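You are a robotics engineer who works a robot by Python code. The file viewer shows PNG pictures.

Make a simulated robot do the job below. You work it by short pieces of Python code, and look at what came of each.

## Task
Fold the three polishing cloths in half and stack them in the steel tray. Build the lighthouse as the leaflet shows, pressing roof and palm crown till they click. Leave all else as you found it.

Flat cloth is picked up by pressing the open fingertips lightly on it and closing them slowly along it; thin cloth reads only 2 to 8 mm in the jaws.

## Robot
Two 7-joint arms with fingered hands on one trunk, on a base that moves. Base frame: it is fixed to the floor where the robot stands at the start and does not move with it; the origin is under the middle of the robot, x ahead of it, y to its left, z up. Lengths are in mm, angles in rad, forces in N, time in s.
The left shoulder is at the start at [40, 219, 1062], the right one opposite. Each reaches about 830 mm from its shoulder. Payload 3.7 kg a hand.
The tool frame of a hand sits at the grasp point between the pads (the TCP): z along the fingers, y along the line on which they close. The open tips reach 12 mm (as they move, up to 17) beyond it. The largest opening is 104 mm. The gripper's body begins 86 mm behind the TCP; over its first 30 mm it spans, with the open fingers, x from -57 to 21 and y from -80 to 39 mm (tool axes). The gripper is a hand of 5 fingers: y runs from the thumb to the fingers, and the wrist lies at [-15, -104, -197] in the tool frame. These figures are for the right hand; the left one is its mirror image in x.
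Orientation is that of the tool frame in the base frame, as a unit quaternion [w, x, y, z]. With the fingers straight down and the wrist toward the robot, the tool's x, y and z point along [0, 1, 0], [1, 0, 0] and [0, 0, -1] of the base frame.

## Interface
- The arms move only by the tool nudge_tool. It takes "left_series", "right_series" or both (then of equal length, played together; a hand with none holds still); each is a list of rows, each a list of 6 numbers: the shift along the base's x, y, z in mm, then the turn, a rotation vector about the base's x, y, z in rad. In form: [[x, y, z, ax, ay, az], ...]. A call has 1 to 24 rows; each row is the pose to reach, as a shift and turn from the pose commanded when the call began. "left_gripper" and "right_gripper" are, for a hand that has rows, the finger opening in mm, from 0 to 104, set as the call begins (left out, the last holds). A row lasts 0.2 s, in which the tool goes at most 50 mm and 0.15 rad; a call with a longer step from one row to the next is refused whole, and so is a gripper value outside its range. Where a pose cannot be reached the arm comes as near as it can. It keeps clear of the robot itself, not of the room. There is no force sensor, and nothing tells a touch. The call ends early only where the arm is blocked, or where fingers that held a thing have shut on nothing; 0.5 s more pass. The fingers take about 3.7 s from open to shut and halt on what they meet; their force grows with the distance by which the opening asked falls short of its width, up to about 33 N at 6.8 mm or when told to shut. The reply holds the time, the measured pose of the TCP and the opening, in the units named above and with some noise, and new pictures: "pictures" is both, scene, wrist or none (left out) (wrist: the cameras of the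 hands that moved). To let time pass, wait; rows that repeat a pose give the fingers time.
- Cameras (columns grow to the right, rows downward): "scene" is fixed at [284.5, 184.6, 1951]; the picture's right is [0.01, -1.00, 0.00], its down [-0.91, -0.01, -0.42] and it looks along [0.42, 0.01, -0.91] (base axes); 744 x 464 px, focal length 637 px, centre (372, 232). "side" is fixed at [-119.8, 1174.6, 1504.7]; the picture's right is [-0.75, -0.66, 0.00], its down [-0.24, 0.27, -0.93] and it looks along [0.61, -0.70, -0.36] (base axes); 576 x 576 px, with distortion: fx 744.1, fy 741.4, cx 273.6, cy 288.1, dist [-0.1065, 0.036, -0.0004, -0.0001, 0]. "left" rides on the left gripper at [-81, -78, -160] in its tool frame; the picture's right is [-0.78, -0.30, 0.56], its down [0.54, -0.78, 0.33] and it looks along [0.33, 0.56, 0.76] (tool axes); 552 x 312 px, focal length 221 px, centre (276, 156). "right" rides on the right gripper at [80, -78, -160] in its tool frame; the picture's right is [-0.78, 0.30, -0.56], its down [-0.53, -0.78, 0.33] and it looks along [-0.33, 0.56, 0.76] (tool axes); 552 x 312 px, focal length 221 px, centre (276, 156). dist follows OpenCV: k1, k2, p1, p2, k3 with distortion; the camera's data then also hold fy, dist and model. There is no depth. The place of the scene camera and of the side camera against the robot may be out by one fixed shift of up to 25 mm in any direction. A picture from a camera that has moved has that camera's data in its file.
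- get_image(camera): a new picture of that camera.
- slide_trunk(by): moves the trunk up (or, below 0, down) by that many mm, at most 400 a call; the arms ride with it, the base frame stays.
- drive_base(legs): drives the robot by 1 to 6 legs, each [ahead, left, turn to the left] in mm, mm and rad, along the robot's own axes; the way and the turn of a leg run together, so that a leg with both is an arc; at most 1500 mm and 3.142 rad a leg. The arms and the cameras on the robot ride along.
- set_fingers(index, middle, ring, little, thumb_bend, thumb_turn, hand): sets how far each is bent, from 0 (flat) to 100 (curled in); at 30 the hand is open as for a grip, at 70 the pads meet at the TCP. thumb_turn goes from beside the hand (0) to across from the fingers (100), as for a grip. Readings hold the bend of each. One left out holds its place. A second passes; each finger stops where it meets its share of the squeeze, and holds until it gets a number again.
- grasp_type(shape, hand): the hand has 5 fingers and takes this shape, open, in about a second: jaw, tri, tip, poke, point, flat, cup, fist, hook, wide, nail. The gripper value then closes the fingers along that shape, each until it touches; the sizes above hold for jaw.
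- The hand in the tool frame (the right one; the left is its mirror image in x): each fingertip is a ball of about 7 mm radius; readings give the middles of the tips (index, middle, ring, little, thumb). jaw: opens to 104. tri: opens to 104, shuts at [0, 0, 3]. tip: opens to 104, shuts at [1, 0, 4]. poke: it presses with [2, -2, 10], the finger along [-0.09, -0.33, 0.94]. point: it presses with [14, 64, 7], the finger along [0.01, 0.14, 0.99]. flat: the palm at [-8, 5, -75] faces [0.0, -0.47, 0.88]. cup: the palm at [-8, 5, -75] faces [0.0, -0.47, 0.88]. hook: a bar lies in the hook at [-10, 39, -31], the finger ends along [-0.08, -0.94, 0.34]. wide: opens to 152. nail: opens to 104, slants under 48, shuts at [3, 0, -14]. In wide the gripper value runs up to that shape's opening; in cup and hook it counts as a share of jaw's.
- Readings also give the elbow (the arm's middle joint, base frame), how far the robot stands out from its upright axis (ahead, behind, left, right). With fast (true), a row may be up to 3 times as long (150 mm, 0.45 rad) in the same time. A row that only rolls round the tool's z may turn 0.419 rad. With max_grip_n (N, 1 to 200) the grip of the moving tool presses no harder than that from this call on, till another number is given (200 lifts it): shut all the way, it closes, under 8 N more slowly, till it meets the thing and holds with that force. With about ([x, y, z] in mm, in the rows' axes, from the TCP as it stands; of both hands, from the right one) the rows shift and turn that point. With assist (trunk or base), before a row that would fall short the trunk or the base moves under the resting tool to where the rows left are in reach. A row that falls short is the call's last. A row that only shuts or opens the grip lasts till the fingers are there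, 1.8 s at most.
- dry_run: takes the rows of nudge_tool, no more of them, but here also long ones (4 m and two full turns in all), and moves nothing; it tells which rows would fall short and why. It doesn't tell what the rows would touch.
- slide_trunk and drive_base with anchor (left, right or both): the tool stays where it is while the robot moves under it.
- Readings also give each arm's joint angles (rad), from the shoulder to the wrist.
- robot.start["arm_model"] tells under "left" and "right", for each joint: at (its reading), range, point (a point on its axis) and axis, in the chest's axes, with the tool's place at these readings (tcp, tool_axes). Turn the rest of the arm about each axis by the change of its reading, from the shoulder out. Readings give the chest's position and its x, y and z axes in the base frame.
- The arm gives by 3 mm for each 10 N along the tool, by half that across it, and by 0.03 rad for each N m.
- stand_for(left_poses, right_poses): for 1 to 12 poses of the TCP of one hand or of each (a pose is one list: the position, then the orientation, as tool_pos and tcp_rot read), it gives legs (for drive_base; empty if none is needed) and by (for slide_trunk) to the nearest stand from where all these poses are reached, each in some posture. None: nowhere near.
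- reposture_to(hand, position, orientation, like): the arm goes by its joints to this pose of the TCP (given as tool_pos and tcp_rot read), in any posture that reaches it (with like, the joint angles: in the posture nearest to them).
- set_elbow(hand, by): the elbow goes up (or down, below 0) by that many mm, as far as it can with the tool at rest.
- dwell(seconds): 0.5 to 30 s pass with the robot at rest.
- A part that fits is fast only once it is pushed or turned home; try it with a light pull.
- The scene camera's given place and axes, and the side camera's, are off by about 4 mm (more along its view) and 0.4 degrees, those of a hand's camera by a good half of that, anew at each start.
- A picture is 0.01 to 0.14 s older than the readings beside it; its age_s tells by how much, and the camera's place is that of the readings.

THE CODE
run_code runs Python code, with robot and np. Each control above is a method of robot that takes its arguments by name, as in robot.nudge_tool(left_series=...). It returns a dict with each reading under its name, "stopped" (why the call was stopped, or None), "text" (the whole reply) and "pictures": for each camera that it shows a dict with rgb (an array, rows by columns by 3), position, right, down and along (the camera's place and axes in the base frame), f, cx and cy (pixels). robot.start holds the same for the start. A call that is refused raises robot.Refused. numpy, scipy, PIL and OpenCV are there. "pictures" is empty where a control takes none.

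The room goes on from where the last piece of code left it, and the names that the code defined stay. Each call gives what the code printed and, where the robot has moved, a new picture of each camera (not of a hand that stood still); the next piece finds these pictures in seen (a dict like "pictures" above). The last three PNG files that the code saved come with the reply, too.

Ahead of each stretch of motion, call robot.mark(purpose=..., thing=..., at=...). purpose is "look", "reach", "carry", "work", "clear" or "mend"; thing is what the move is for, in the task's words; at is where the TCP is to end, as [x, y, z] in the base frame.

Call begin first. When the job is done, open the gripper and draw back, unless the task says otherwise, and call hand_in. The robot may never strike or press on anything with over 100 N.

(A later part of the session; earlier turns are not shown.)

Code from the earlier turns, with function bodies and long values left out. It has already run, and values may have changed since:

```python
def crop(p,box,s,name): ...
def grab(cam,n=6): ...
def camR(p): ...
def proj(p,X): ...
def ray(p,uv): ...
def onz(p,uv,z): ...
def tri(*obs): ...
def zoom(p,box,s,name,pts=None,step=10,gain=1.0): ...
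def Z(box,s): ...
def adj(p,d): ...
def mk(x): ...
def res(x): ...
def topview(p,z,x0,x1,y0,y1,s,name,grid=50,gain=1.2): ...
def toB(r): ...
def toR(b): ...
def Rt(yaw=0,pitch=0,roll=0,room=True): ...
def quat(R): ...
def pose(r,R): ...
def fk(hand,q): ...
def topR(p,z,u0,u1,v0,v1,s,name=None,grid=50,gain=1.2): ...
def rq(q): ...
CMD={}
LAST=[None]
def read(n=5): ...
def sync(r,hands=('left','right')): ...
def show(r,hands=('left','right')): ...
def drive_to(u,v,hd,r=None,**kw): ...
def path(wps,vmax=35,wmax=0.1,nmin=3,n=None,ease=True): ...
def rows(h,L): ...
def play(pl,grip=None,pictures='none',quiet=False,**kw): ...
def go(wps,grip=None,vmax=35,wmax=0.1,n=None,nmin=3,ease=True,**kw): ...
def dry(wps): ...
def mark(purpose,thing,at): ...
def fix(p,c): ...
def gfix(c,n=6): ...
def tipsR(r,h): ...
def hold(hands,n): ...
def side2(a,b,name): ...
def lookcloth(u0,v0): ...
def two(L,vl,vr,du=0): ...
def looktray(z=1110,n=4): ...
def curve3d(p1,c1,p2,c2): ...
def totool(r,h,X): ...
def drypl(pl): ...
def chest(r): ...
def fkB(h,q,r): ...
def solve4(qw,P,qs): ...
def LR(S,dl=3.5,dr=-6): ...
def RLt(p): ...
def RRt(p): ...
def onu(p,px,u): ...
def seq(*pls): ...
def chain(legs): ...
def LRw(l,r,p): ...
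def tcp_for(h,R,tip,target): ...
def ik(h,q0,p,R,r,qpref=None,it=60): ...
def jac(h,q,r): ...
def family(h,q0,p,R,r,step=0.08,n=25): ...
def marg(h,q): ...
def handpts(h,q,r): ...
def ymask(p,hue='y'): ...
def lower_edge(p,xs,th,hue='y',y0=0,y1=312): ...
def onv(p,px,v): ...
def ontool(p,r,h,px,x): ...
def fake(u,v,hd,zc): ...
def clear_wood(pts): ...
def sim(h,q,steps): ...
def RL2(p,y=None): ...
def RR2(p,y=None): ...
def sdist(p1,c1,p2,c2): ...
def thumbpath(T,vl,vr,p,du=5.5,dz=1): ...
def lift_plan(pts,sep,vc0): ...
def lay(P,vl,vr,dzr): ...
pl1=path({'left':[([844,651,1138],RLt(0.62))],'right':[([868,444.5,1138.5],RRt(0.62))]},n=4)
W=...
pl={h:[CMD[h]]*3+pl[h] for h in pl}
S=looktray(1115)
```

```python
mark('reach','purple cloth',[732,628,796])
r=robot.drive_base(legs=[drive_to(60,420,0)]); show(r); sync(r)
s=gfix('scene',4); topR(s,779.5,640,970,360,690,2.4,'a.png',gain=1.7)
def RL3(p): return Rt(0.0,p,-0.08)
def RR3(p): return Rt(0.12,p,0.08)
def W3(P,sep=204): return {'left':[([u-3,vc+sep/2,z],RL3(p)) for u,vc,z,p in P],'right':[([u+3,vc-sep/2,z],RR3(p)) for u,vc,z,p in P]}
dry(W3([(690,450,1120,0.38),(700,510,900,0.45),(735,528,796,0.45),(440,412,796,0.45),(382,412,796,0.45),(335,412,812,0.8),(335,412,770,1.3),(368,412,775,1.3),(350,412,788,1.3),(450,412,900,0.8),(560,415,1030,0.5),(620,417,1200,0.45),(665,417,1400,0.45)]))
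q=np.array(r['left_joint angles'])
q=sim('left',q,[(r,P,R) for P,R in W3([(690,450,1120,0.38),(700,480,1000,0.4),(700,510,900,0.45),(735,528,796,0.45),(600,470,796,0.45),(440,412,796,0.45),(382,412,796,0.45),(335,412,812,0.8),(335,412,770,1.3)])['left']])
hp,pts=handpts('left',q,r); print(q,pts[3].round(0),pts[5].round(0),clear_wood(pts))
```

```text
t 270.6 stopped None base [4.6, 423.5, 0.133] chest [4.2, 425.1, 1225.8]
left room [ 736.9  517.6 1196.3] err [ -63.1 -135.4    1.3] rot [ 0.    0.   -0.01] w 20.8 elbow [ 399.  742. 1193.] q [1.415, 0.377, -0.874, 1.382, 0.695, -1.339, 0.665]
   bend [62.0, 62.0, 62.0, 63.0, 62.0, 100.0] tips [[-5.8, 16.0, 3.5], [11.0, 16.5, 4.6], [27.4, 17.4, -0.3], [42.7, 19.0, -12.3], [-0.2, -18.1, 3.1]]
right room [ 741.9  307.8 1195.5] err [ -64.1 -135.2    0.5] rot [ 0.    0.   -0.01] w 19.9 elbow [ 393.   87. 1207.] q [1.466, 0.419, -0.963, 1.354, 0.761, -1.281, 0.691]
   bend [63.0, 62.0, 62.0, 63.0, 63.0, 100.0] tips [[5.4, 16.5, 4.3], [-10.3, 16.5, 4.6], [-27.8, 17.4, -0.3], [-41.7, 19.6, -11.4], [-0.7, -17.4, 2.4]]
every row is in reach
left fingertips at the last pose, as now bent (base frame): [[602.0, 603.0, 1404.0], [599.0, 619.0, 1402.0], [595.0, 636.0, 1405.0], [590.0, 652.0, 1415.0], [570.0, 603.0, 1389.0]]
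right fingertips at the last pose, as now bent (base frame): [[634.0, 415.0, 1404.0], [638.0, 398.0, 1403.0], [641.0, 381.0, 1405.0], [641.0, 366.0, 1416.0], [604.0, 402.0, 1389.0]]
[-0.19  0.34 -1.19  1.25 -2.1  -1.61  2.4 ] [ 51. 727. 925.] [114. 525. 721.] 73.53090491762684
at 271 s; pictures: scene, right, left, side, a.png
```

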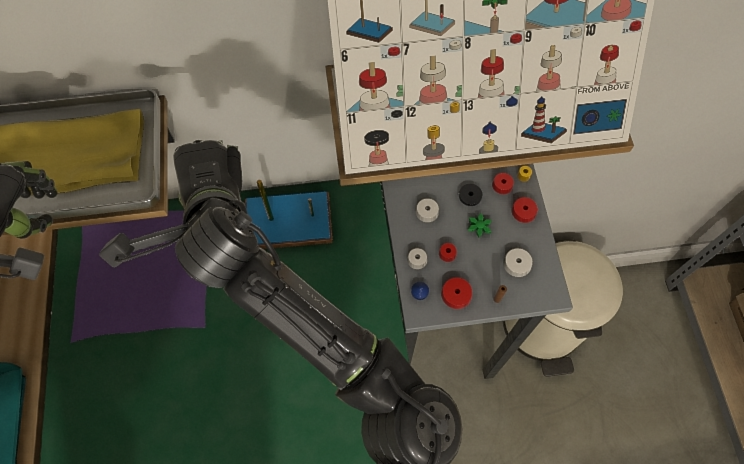

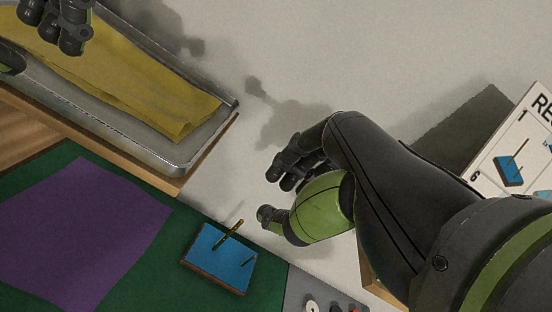

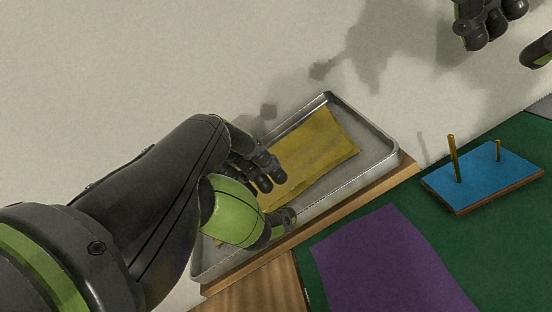

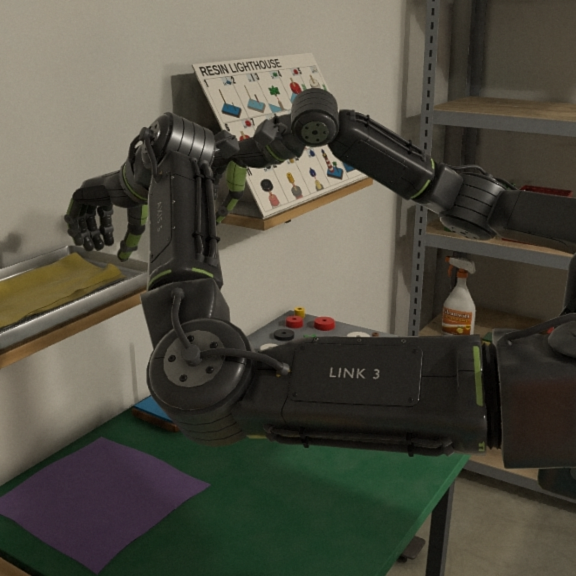

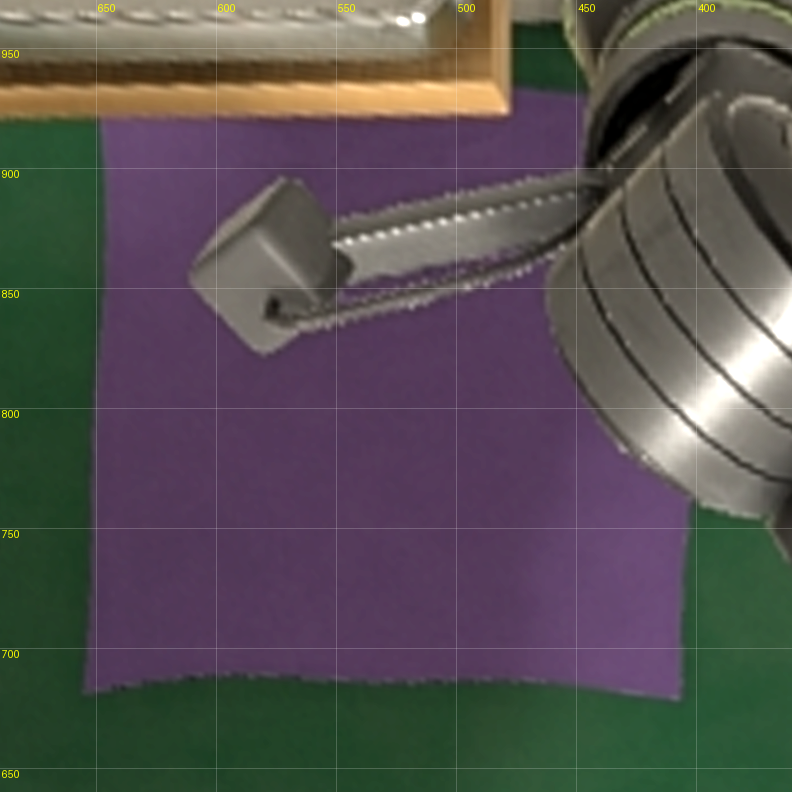

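```python
p=0.45
l0=tcp_for('left',RL3(p),4,[714,631,785.0]); r0=tcp_for('right',RR3(p),4,[717,428,786.0])
W=W3([(700,425,1165,0.36),(688,470,1040,0.4),(708,520,880,0.45)])
W['left']+=[(l0+[-2,0,18],RL3(p)),(l0,RL3(p))]; W['right']+=[(r0+[-2,0,18],RR3(p)),(r0,RR3(p))]
pl=path(W,vmax=40)
assert drypl(pl); print(len(pl['left']))
r=play(pl)
for h in ('left','right'): print(tipsR(r,h)[4])
S={c:grab(c,3) for c in ['left','right']}
side2(topR(S['left'],779.5,640,820,360,690,2.2,gain=1.7),topR(S['right'],779.5,640,820,360,690,2.2,gain=1.7),'a.png')
```

```text
every row is in reach
15
t 274.8 stopped None base [4.7, 423.6, 0.133] chest [3.3, 427.3, 1226.4]
left room [728.5 634.1 795.8] err [-0.5  2.1  0.2] rot [ 0.  0. -0.] w 19.1 elbow [ 290.  775. 1010.] q [0.675, 0.492, -0.944, 1.127, -0.14, -0.468, 1.218]
   bend [62.0, 62.0, 62.0, 63.0, 63.0, 100.0] tips [[-5.8, 16.0, 3.5], [11.0, 16.5, 4.6], [27.4, 17.4, -0.3], [42.7, 19.0, -12.3], [-0.2, -18.1, 3.1]]
right room [731.8 431.2 795.9] err [0.3 1.6 0.1] rot [-0.    0.01 -0.  ] w 19.9 elbow [ 340.  205. 1022.] q [0.848, 0.045, -1.211, 0.829, -0.283, -0.581, 1.428]
   bend [63.0, 62.0, 62.0, 63.0, 63.0, 100.0] tips [[5.4, 16.5, 4.3], [-10.3, 16.5, 4.6], [-27.8, 17.4, -0.3], [-41.7, 19.6, -11.4], [-0.7, -17.4, 2.4]]
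[713.5  633.14 785.18]
[717.18 429.53 786.25]
at 275 s; pictures: scene, right, left, side, a.png
```

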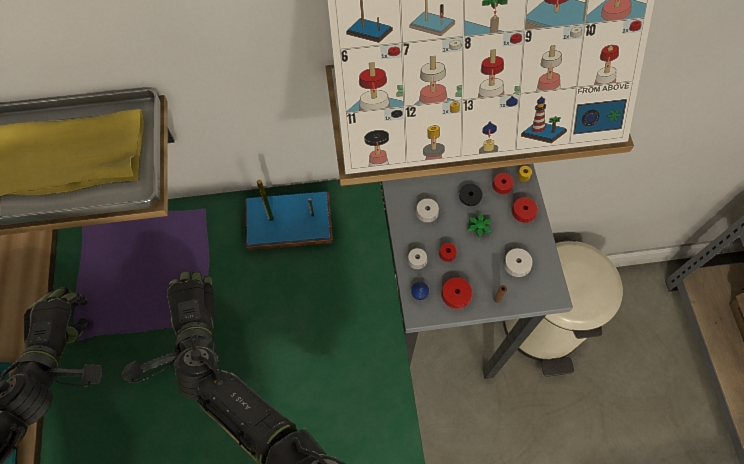

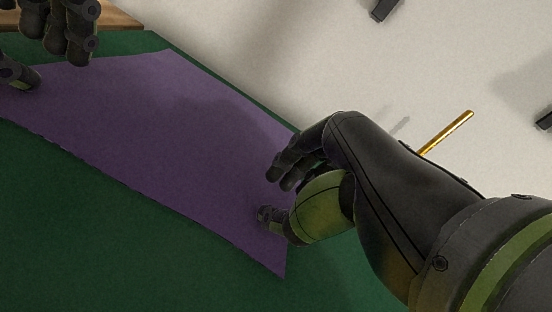

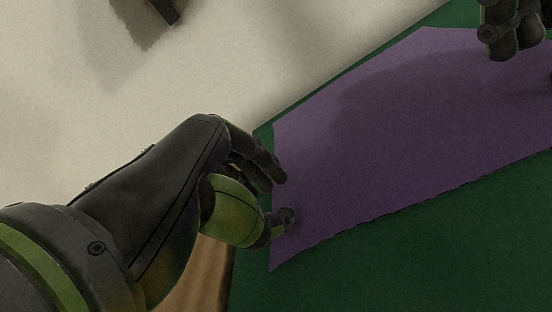

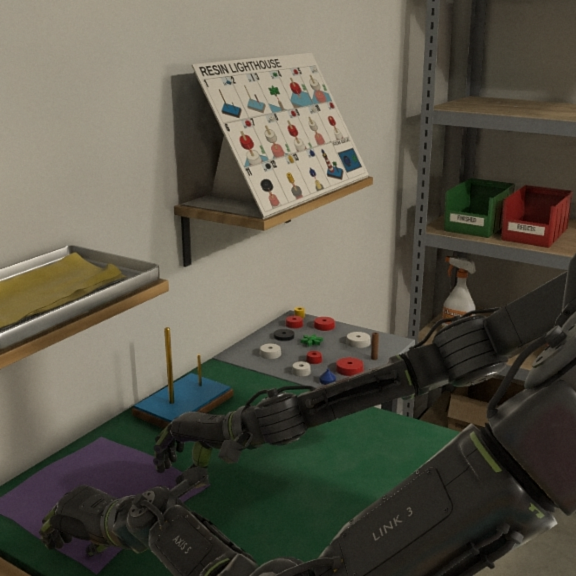

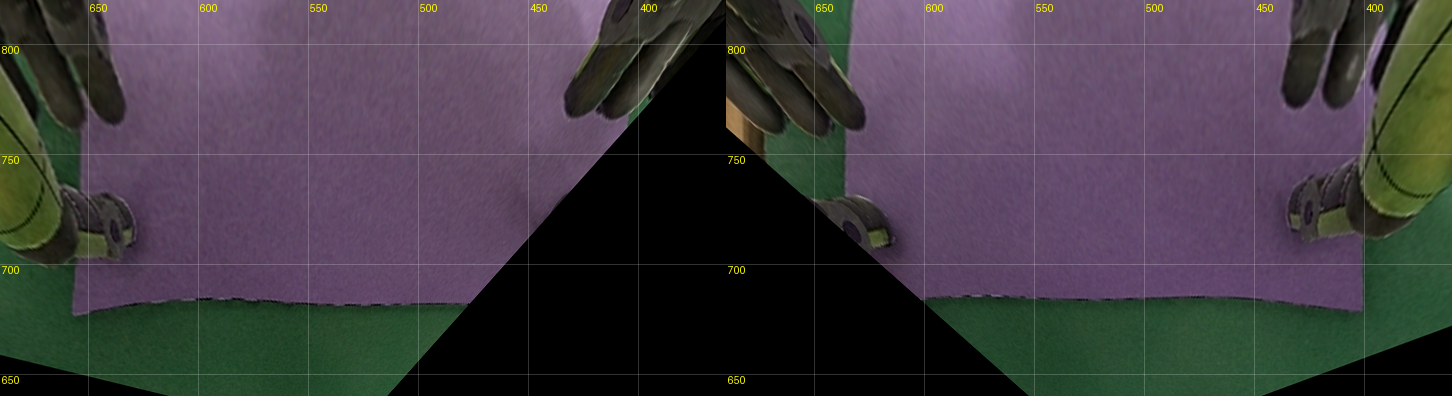

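```python
l0=l0+[0,1,-3]; r0=r0+[0,1,-4.5]
r=play(path({'left':[(l0,RL3(p))],'right':[(r0,RR3(p))]},n=2))
for h in ('left','right'): print(tipsR(r,h)[4])
```

```text
t 275.7 stopped None base [4.7, 423.6, 0.133] chest [1.9, 426.9, 1226.4]
left room [728.  634.9 794.8] err [-1.   1.8  2.2] rot [ 0.  0. -0.] w 20.8 elbow [ 289.  775. 1010.] q [0.677, 0.489, -0.944, 1.115, -0.136, -0.459, 1.216]
   bend [62.0, 62.0, 62.0, 63.0, 62.0, 100.0] tips [[-5.8, 16.0, 3.5], [11.0, 16.5, 4.6], [27.4, 17.4, -0.3], [42.7, 19.0, -12.3], [-0.9, -17.1, 2.7]]
right room [731.2 431.3 793.2] err [-0.3  0.6  1.9] rot [-0.    0.01 -0.  ] w 20.2 elbow [ 340.  208. 1022.] q [0.846, 0.035, -1.208, 0.806, -0.295, -0.567, 1.436]
   bend [63.0, 62.0, 62.0, 63.0, 62.0, 100.0] tips [[5.4, 16.5, 4.3], [-10.3, 16.5, 4.6], [-27.8, 17.4, -0.3], [-41.7, 19.6, -11.4], [-0.3, -16.7, 3.5]]
[713.71 633.27 785.05]
[717.63 430.2  782.89]
at 276 s; pictures: scene, side
```

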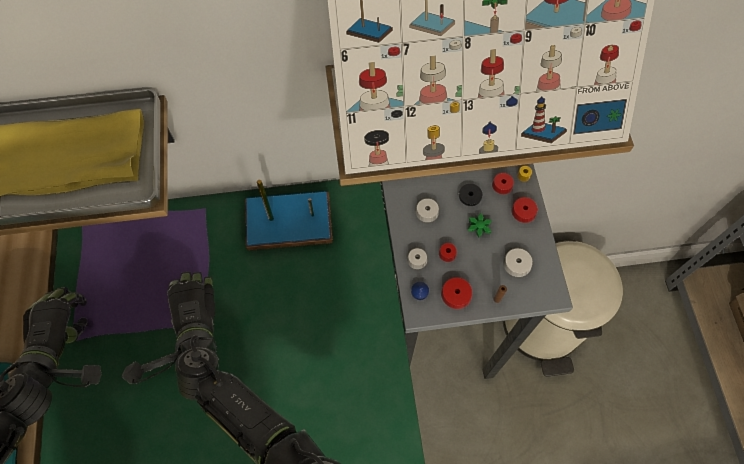

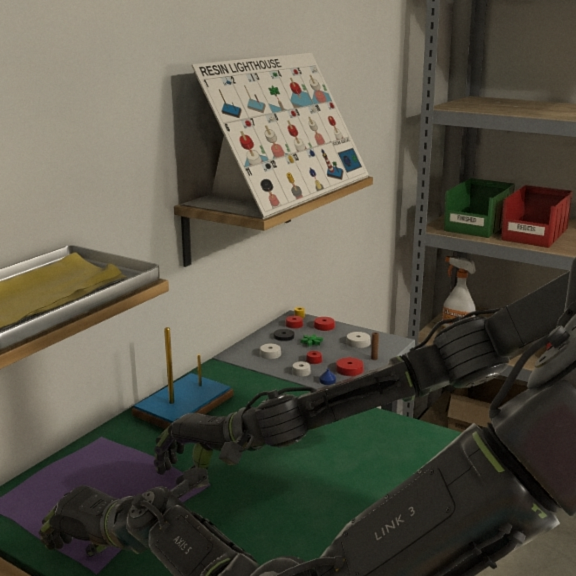

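```python
def TL(u,v,z): return (tcp_for('left',RL3(0.45),4,[u,v,z]),RL3(0.45))
def TR(u,v,z): return (tcp_for('right',RR3(0.45),4,[u,v,z]),RR3(0.45))
W={'left':[TL(665,620,782.0),TL(560,574,782.6),TL(450,526,783.5),TL(405,516,783.8),TL(380,516,784)],
   'right':[TR(669,417,780.6),TR(565,371,782),TR(456,323,783.8),TR(412,313,784.4),TR(388,313,784.6)]}
pl=path(W,vmax=24)
assert drypl(pl); print(len(pl['left']))
mark('work','purple cloth',toR(pl['left'][-1][0]))
r=play(pl)
for h in ('left','right'): print(tipsR(r,h)[4])
S={c:grab(c,3) for c in ['left','right']}
side2(topR(S['left'],779.5,310,660,250,580,2.2,gain=1.7),topR(S['right'],779.5,310,660,250,580,2.2,gain=1.7),'a.png')
```

```text
every row is in reach
20
t 280.1 stopped None base [4.7, 423.6, 0.133] chest [0.9, 425.4, 1225.9]
left room [396.  518.6 797.6] err [1.8 0.9 3.8] rot [-0.   -0.01 -0.  ] w 21.6 elbow [ 79. 804. 955.] q [-0.115, 0.593, -1.012, 2.115, -0.867, -1.107, 1.449]
   bend [62.0, 62.0, 62.0, 63.0, 61.0, 100.0] tips [[-5.8, 16.0, 3.5], [11.0, 16.5, 4.6], [27.4, 17.4, -0.3], [42.7, 19.0, -12.3], [-0.8, -18.2, 2.3]]
right room [402.7 313.8 798.1] err [ 1.2 -0.3  3.1] rot [ 0.01 -0.   -0.  ] w 19.9 elbow [146.  -8. 993.] q [0.187, 0.784, -1.316, 2.131, -0.756, -1.126, 1.618]
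   bend [63.0, 62.0, 62.0, 63.0, 63.0, 100.0] tips [[5.4, 16.5, 4.3], [-10.3, 16.5, 4.6], [-27.8, 17.4, -0.3], [-41.7, 19.6, -11.4], [-0.7, -17.7, 2.8]]
[380.72 516.95 787.54]
[388.09 312.22 787.82]
at 280 s; pictures: scene, right, left, side, a.png
```

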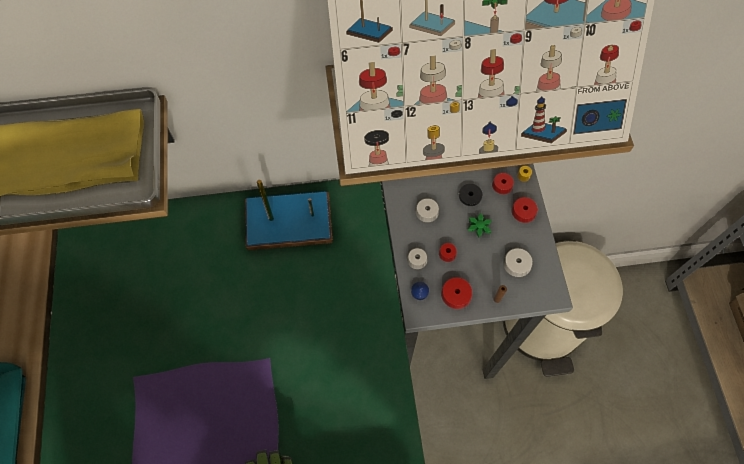

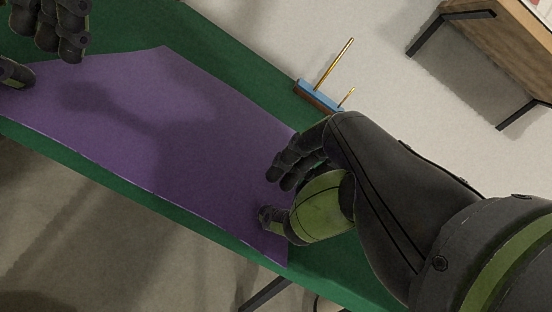

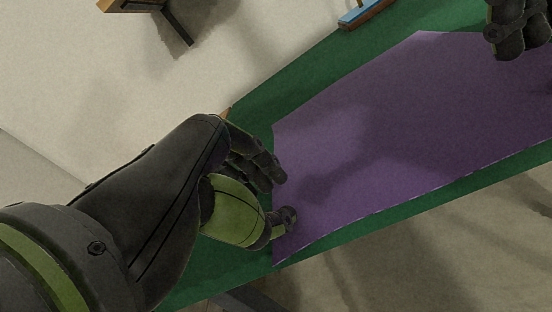

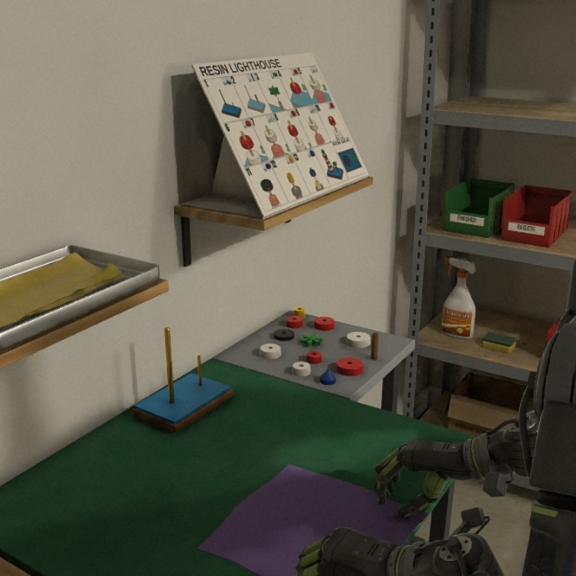

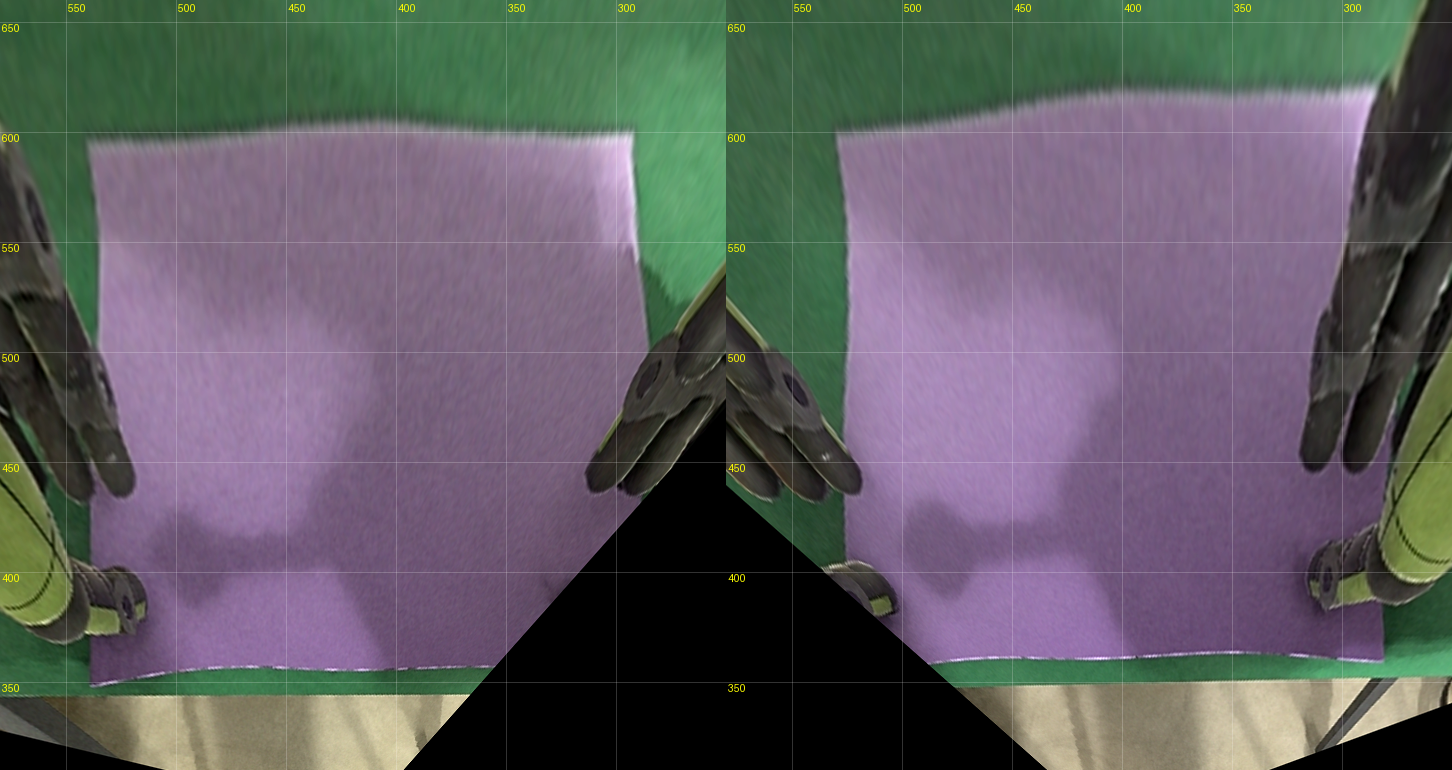

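```python
W={'left':[TL(359,516,785.6)],'right':[TR(367,313,786)]}
l1=W['left'][0][0]; r1=W['right'][0][0]
pl=path(W,n=4); r=play(pl,quiet=True)
p=1.3
l2=np.array([336,517,769.]); r2=np.array([342,313,770.])
W={'left':[(l1+[0,0,16],RL3(0.48)),((338,517,814),RL3(0.78)),((322,517,786),RL3(1.13)),(l2,RL3(p))],
   'right':[(r1+[0,0,16],RR3(0.48)),((345,313,815),RR3(0.78)),((329,313,787),RR3(1.13)),(r2,RR3(p))]}
pl=path(W,vmax=22,wmax=0.1)
assert drypl(pl); print(len(pl['left']))
mark('reach','purple cloth',l2)
r=play(pl,grip=46)
hp,pts=handpts('left',np.array(r['left_joint angles']),r); print('clear',clear_wood(pts))
S2={c:grab(c,5) for c in ['left','right']}
zoom(S2['left'],(200,100,452,312),4.4,'a.png',gain=2.4)
zoom(S2['right'],(130,100,382,312),4.4,'b.png',gain=2.4)
sdn=gfix('side',5); zoom(sdn,(350,450,520,576),6,'c.png',gain=2)
for h in ('left','right'): print(tipsR(r,h).round(1).tolist())
```

```text
every row is in reach
12
t 285.2 stopped None base [4.7, 423.6, 0.133] chest [-0.7, 425.3, 1226.3]
left room [336.2 517.7 768.2] err [ 0.2  0.7 -0.8] rot [ 0. -0.  0.] w 46.0 elbow [ 58. 730. 925.] q [-0.161, 0.342, -1.218, 1.237, -2.072, -1.623, 2.402]
   bend [52.0, 52.0, 53.0, 52.0, 53.0, 100.0] tips [[-6.5, 29.7, 4.2], [11.8, 30.0, 3.7], [27.7, 30.4, -0.1], [43.4, 31.9, -11.7], [-0.5, -30.5, 2.8]]
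right room [342.4 314.6 769.6] err [ 0.4  1.6 -0.4] rot [-0.  0. -0.] w 46.4 elbow [ 97.  77. 935.] q [-0.009, 0.466, -1.454, 1.29, -1.943, -1.655, 2.428]
   bend [52.0, 52.0, 52.0, 53.0, 52.0, 100.0] tips [[6.4, 29.6, 4.2], [-11.4, 30.1, 4.0], [-28.0, 30.1, -0.2], [-41.9, 32.4, -12.5], [-0.7, -30.6, 2.5]]
clear 70.71229582125852
[[348.1, 513.4, 796.2], [347.7, 531.6, 795.2], [344.1, 547.6, 795.3], [333.3, 563.6, 798.5], [330.9, 514.8, 738.2]]
[[353.9, 320.2, 797.4], [356.0, 302.5, 796.5], [353.9, 285.5, 796.3], [344.5, 270.0, 800.7], [336.4, 315.6, 739.5]]
at 285 s; pictures: scene, right, left, side, a.png, b.png, c.png
```

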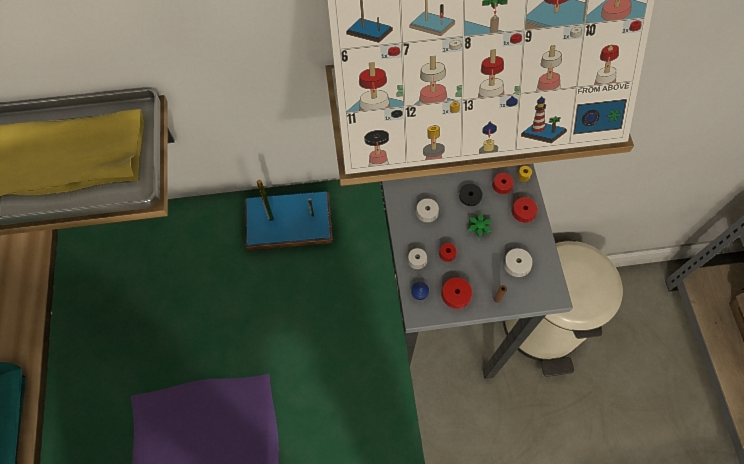

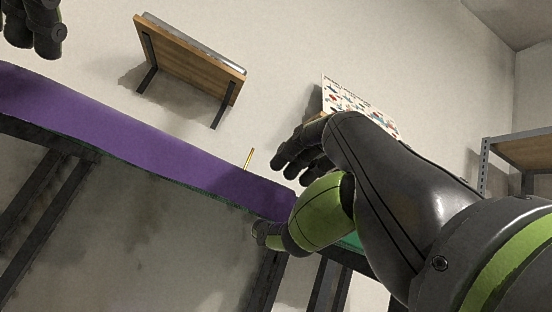

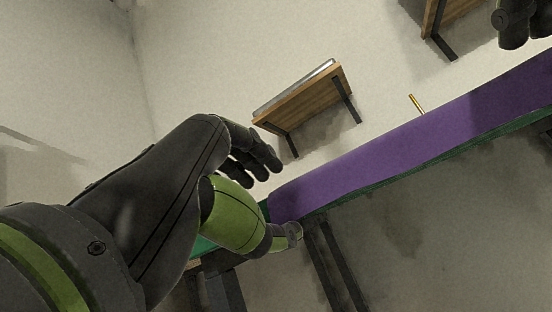

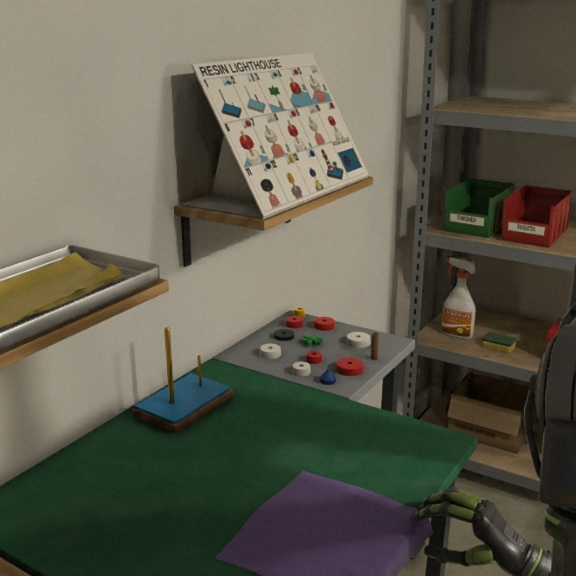

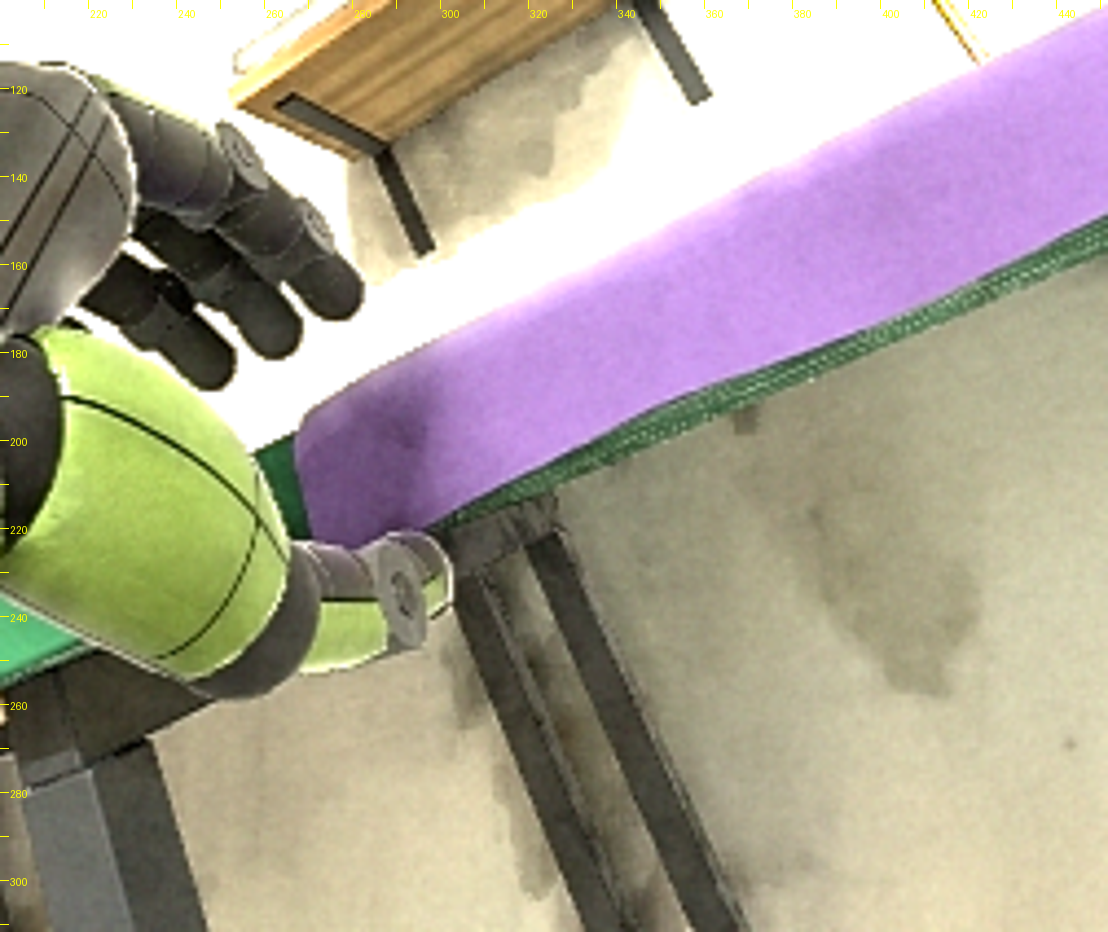

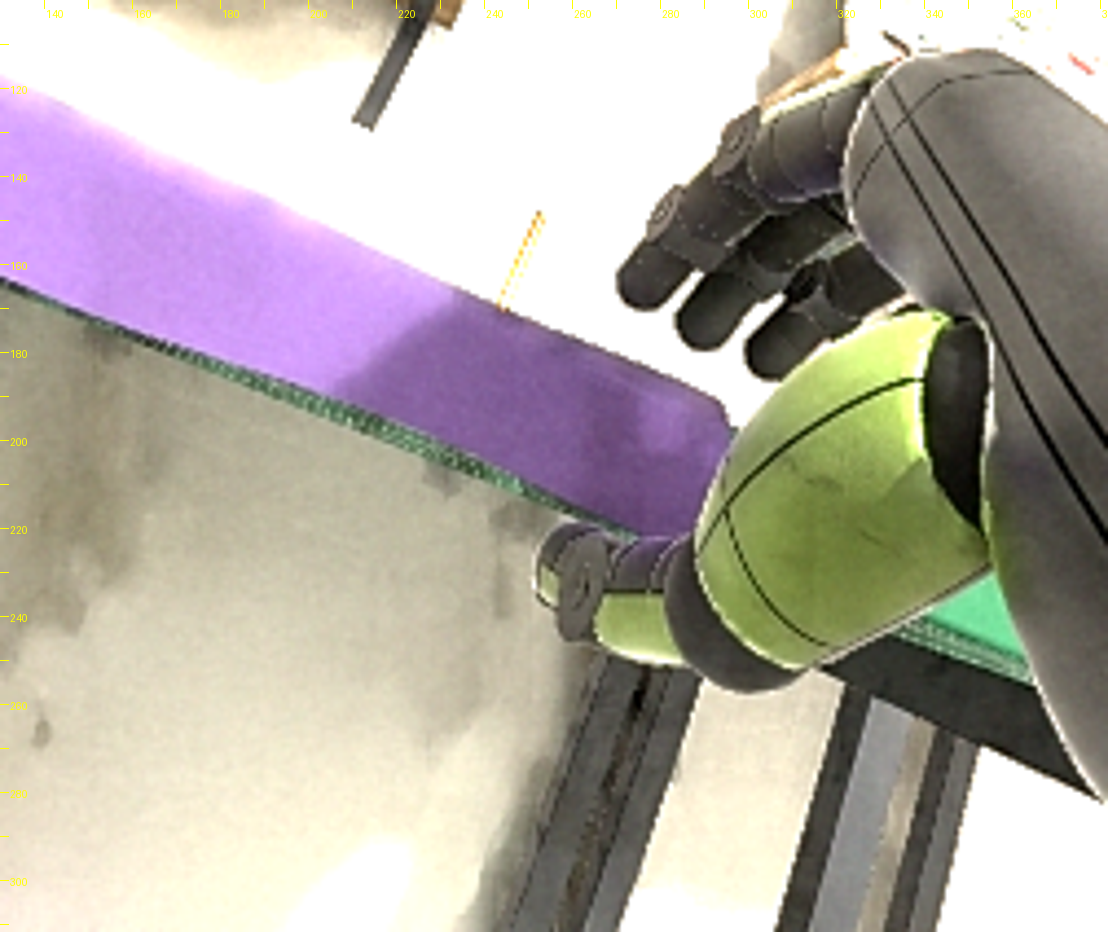

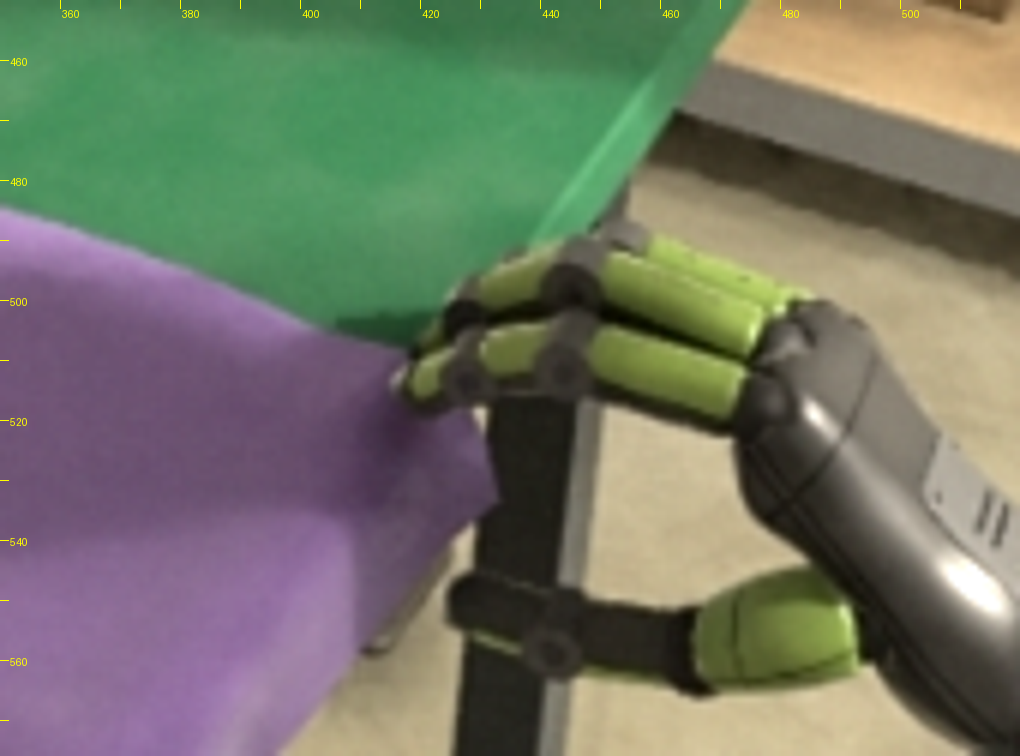

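```python
print('L lower',[onu(S2['left'],q,346).round(1).tolist() for q in [(298,219),(320,207),(350,192),(400,171)]],'side',[onu(S2['left'],q,u).round(1).tolist() for q,u in [((267,202),353),((271,222),347)]])
print('R lower',[onu(S2['right'],q,353).round(1).tolist() for q in [(274,221),(250,210),(210,192),(150,170)]],'side',[onu(S2['right'],q,u).round(1).tolist() for q,u in [((294,192),364),((296,198),361)]])
print('L table top edge',onu(S2['left'],(262,201),361).round(1),'R bottom edge',onu(S2['right'],(345,243),369).round(1))
topR(gfix('scene',3),779.5,400,640,250,580,2.4,'a.png',gain=1.7)
```

```text
L lower [[346.0, 514.5, 745.6], [346.0, 491.8, 747.4], [346.0, 464.1, 748.7], [346.0, 425.1, 748.0]] side [[353.0, 541.0, 772.0], [347.0, 541.2, 752.8]]
R lower [[353.0, 301.0, 752.4], [353.0, 325.7, 752.8], [353.0, 363.6, 753.2], [353.0, 412.2, 750.2]] side [[364.0, 287.9, 786.7], [361.0, 284.9, 781.5]]
L table top edge [361.  550.4 776.5] R bottom edge [369.  208.5 761.8]
at 285 s; pictures: a.png
```

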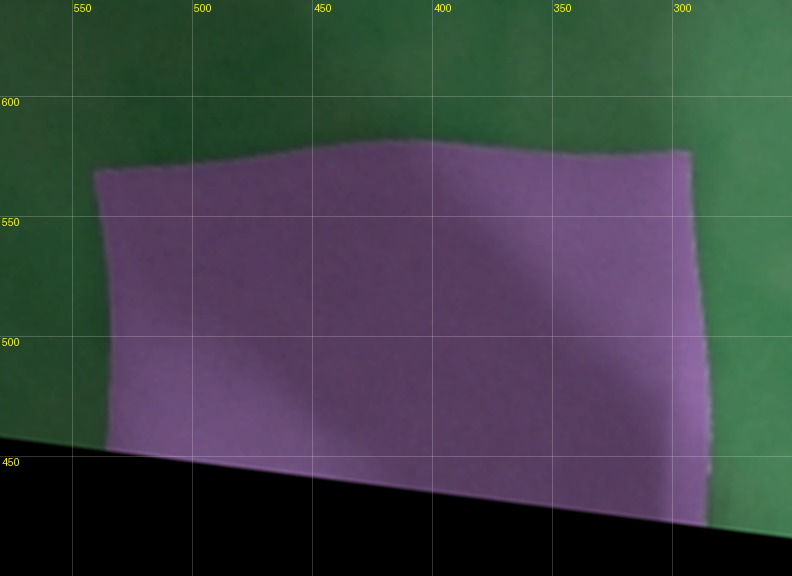

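```python
def tl(u,z): return (tcp_for('left',RL3(1.3),4,[u,516,z]),RL3(1.3))
def tr(u,z): return (tcp_for('right',RR3(1.3),4,[u,312.5,z]),RR3(1.3))
W={'left':[tl(338,734),tl(356,734),tl(361,738),tl(360,745),tl(349,748.5),tl(346.5,757)],
   'right':[tr(344,737),tr(362,737),tr(367,740),tr(366,746.5),tr(355,750),tr(352.5,758.5)]}
pl=path(W,vmax=10)
assert drypl(pl); print(len(pl['left']))
mark('reach','purple cloth',toR(pl['left'][-1][0]))
r=play(pl,quiet=True)
S3={c:grab(c,2) for c in ['left','right']}
l=toR(CMD['left'][0]); rr=toR(CMD['right'][0])
pl=path({'left':[(l+[-5.5,0,1],RL3(1.3))],'right':[(rr+[-5.5,-0.6,1],RR3(1.3))]},n=7,ease=False)
pl={h:pl[h]+[pl[h][-1]]*1 for h in pl}
r=play(pl,grip=0,max_grip_n=20)
S4={c:grab(c,4) for c in ['left','right']}
side2(zoom(S3['left'],(230,140,400,270),4.2,'a.png',gain=2.4),zoom(S3['right'],(170,140,340,270),4.2,'a.png',gain=2.4),'a.png')
side2(zoom(S4['left'],(230,140,400,270),4.2,'b.png',gain=2.4),zoom(S4['right'],(170,140,340,270),4.2,'b.png',gain=2.4),'b.png')
sdn=gfix('side',5); zoom(sdn,(350,450,520,576),6,'c.png',gain=2)
for h in ('left','right'): print(tipsR(r,h).round(1).tolist())
```

```text
every row is in reach
8
t 291.1 stopped None base [4.8, 423.7, 0.133] chest [-0.9, 425.5, 1226.3]
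left room [346.7 519.7 787.5] err [ 0.2  0.7 -0.5] rot [ 0. -0. -0.] w 0.0 elbow [ 61. 743. 929.] q [-0.157, 0.386, -1.211, 1.347, -2.058, -1.58, 2.347]
   bend [67.0, 71.0, 72.0, 72.0, 70.0, 100.0] tips [[-6.9, 5.5, 4.2], [9.5, 3.7, 4.5], [28.3, -0.3, -0.1], [43.2, 1.1, -11.6], [-0.8, -5.5, 4.0]]
right room [353.4 312.1 789.5] err [ 0.4  1.2 -0.1] rot [-0.  0.  0.] w 0.0 elbow [101.  63. 941.] q [0.003, 0.517, -1.442, 1.401, -1.934, -1.613, 2.375]
   bend [71.0, 71.0, 71.0, 72.0, 70.0, 100.0] tips [[7.0, 0.6, 3.8], [-12.8, 1.4, 4.7], [-27.5, 0.1, 0.4], [-41.9, 1.6, -12.1], [0.1, -12.1, 4.8]]
[[352.2, 513.1, 792.2], [352.0, 529.3, 789.1], [346.6, 547.8, 785.0], [335.9, 563.1, 788.2], [349.1, 518.3, 781.2]]
[[356.3, 319.5, 789.6], [359.8, 300.0, 788.6], [357.1, 284.9, 787.3], [347.3, 268.9, 791.0], [354.6, 313.3, 776.6]]
at 291 s; pictures: scene, right, left, side, a.png, b.png, c.png
```

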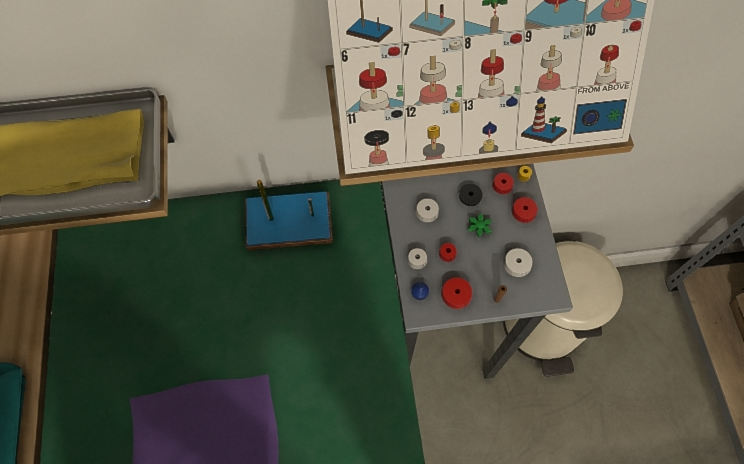

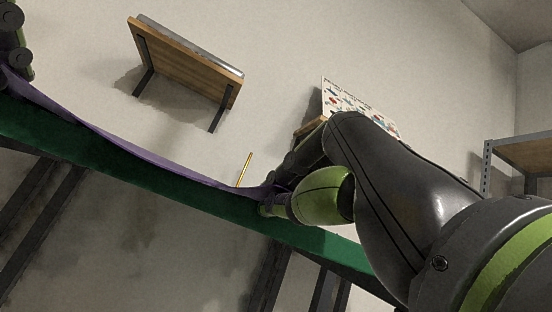

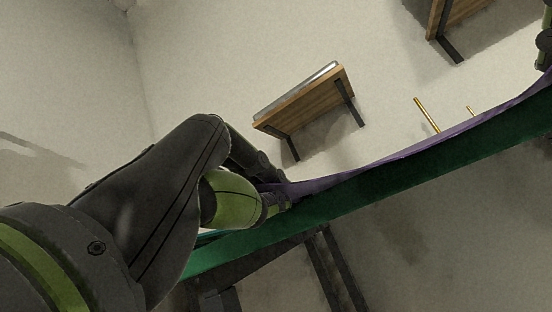

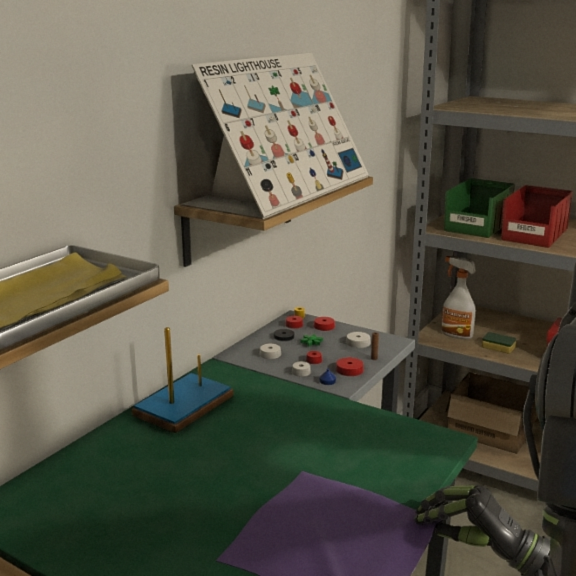

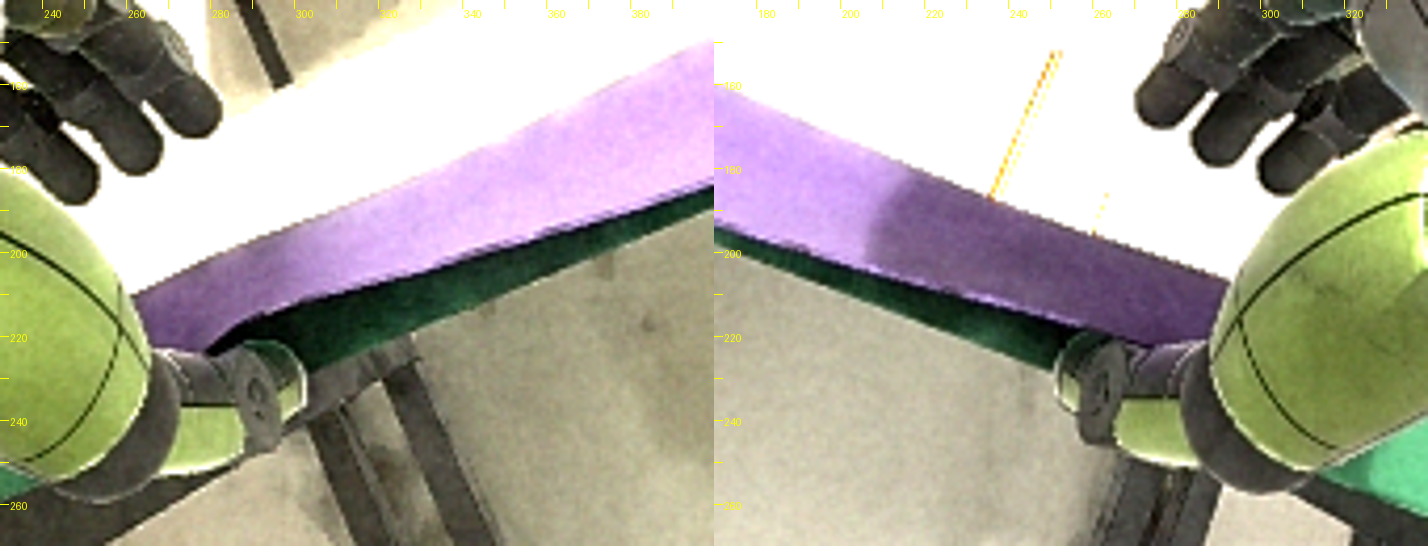

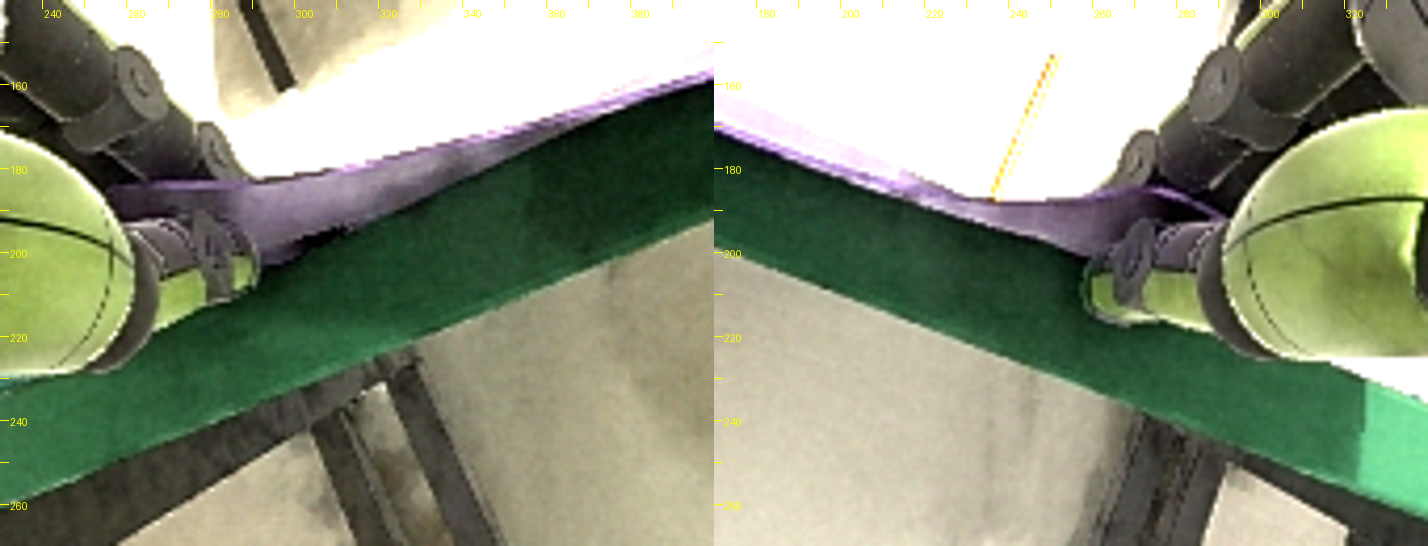

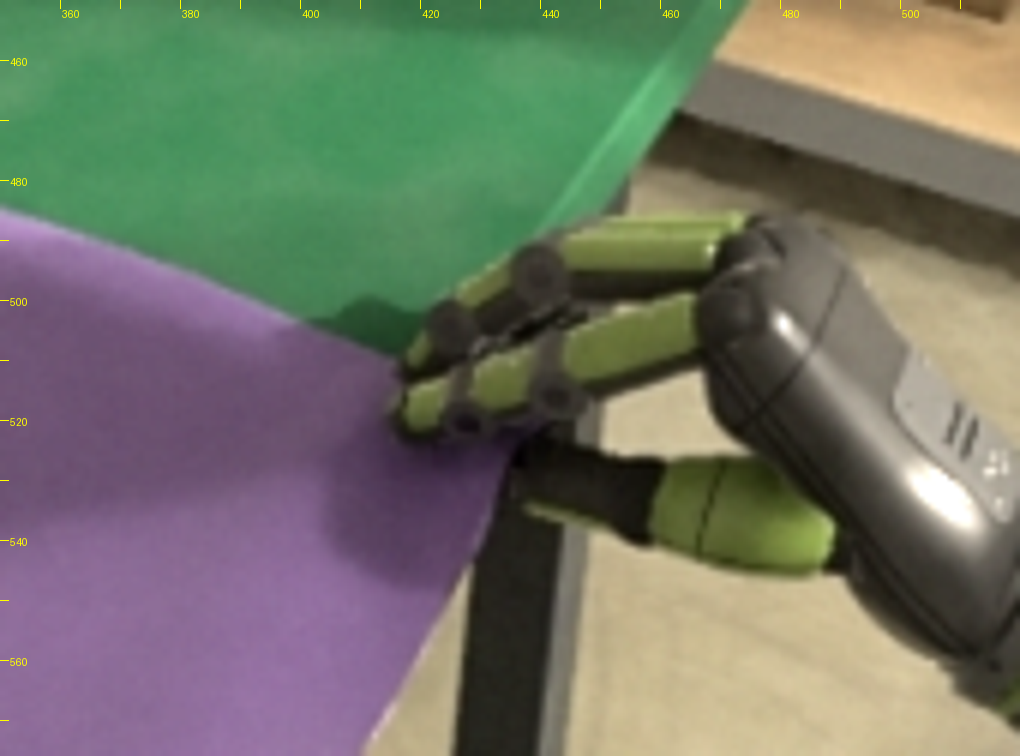

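```python
show(LAST[0]); print({h:toR(CMD[h][0]).round(1) for h in CMD})
def W4(P,sep):
    return {'left':[([u-3,vc+sep/2,z],Rt(-0.12*f,p,-0.08)) for u,vc,z,p,f in P],'right':[([u+3,vc-sep/2,z+1.5*(1-f)],RR3(p)) for u,vc,z,p,f in P]}
plP=path(W4([(349,415,806,1.23,0),(395,415,866,0.98,0.1),(480,415,952,0.72,0.4),(565,416,1042,0.52,0.8),(625,417,1200,0.45,1),(668,418,1402,0.45,1)],207),vmax=42,wmax=0.085)
print(len(plP['left']))
print(drypl({h:plP[h][1::2]+[plP[h][-1]] for h in plP}))
```

```text
t 291.1 stopped None base [4.8, 423.7, 0.133] chest [-0.9, 425.5, 1226.3]
left room [346.7 519.7 787.5] err [ 0.2  0.7 -0.5] rot [ 0. -0. -0.] w 0.0 elbow [ 61. 743. 929.] q [-0.157, 0.386, -1.211, 1.347, -2.058, -1.58, 2.347]
   bend [67.0, 71.0, 72.0, 72.0, 70.0, 100.0] tips [[-6.9, 5.5, 4.2], [9.5, 3.7, 4.5], [28.3, -0.3, -0.1], [43.2, 1.1, -11.6], [-0.8, -5.5, 4.0]]
right room [353.4 312.1 789.5] err [ 0.4  1.2 -0.1] rot [-0.  0.  0.] w 0.0 elbow [101.  63. 941.] q [0.003, 0.517, -1.442, 1.401, -1.934, -1.613, 2.375]
   bend [71.0, 71.0, 71.0, 72.0, 70.0, 100.0] tips [[7.0, 0.6, 3.8], [-12.8, 1.4, 4.7], [-27.5, 0.1, 0.4], [-41.9, 1.6, -12.1], [0.1, -12.1, 4.8]]
{'left': array([346.5, 518.9, 788. ]), 'right': array([352.9, 310.9, 789.6])}
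25
every row is in reach
True
at 291 s; pictures: scene, side
```

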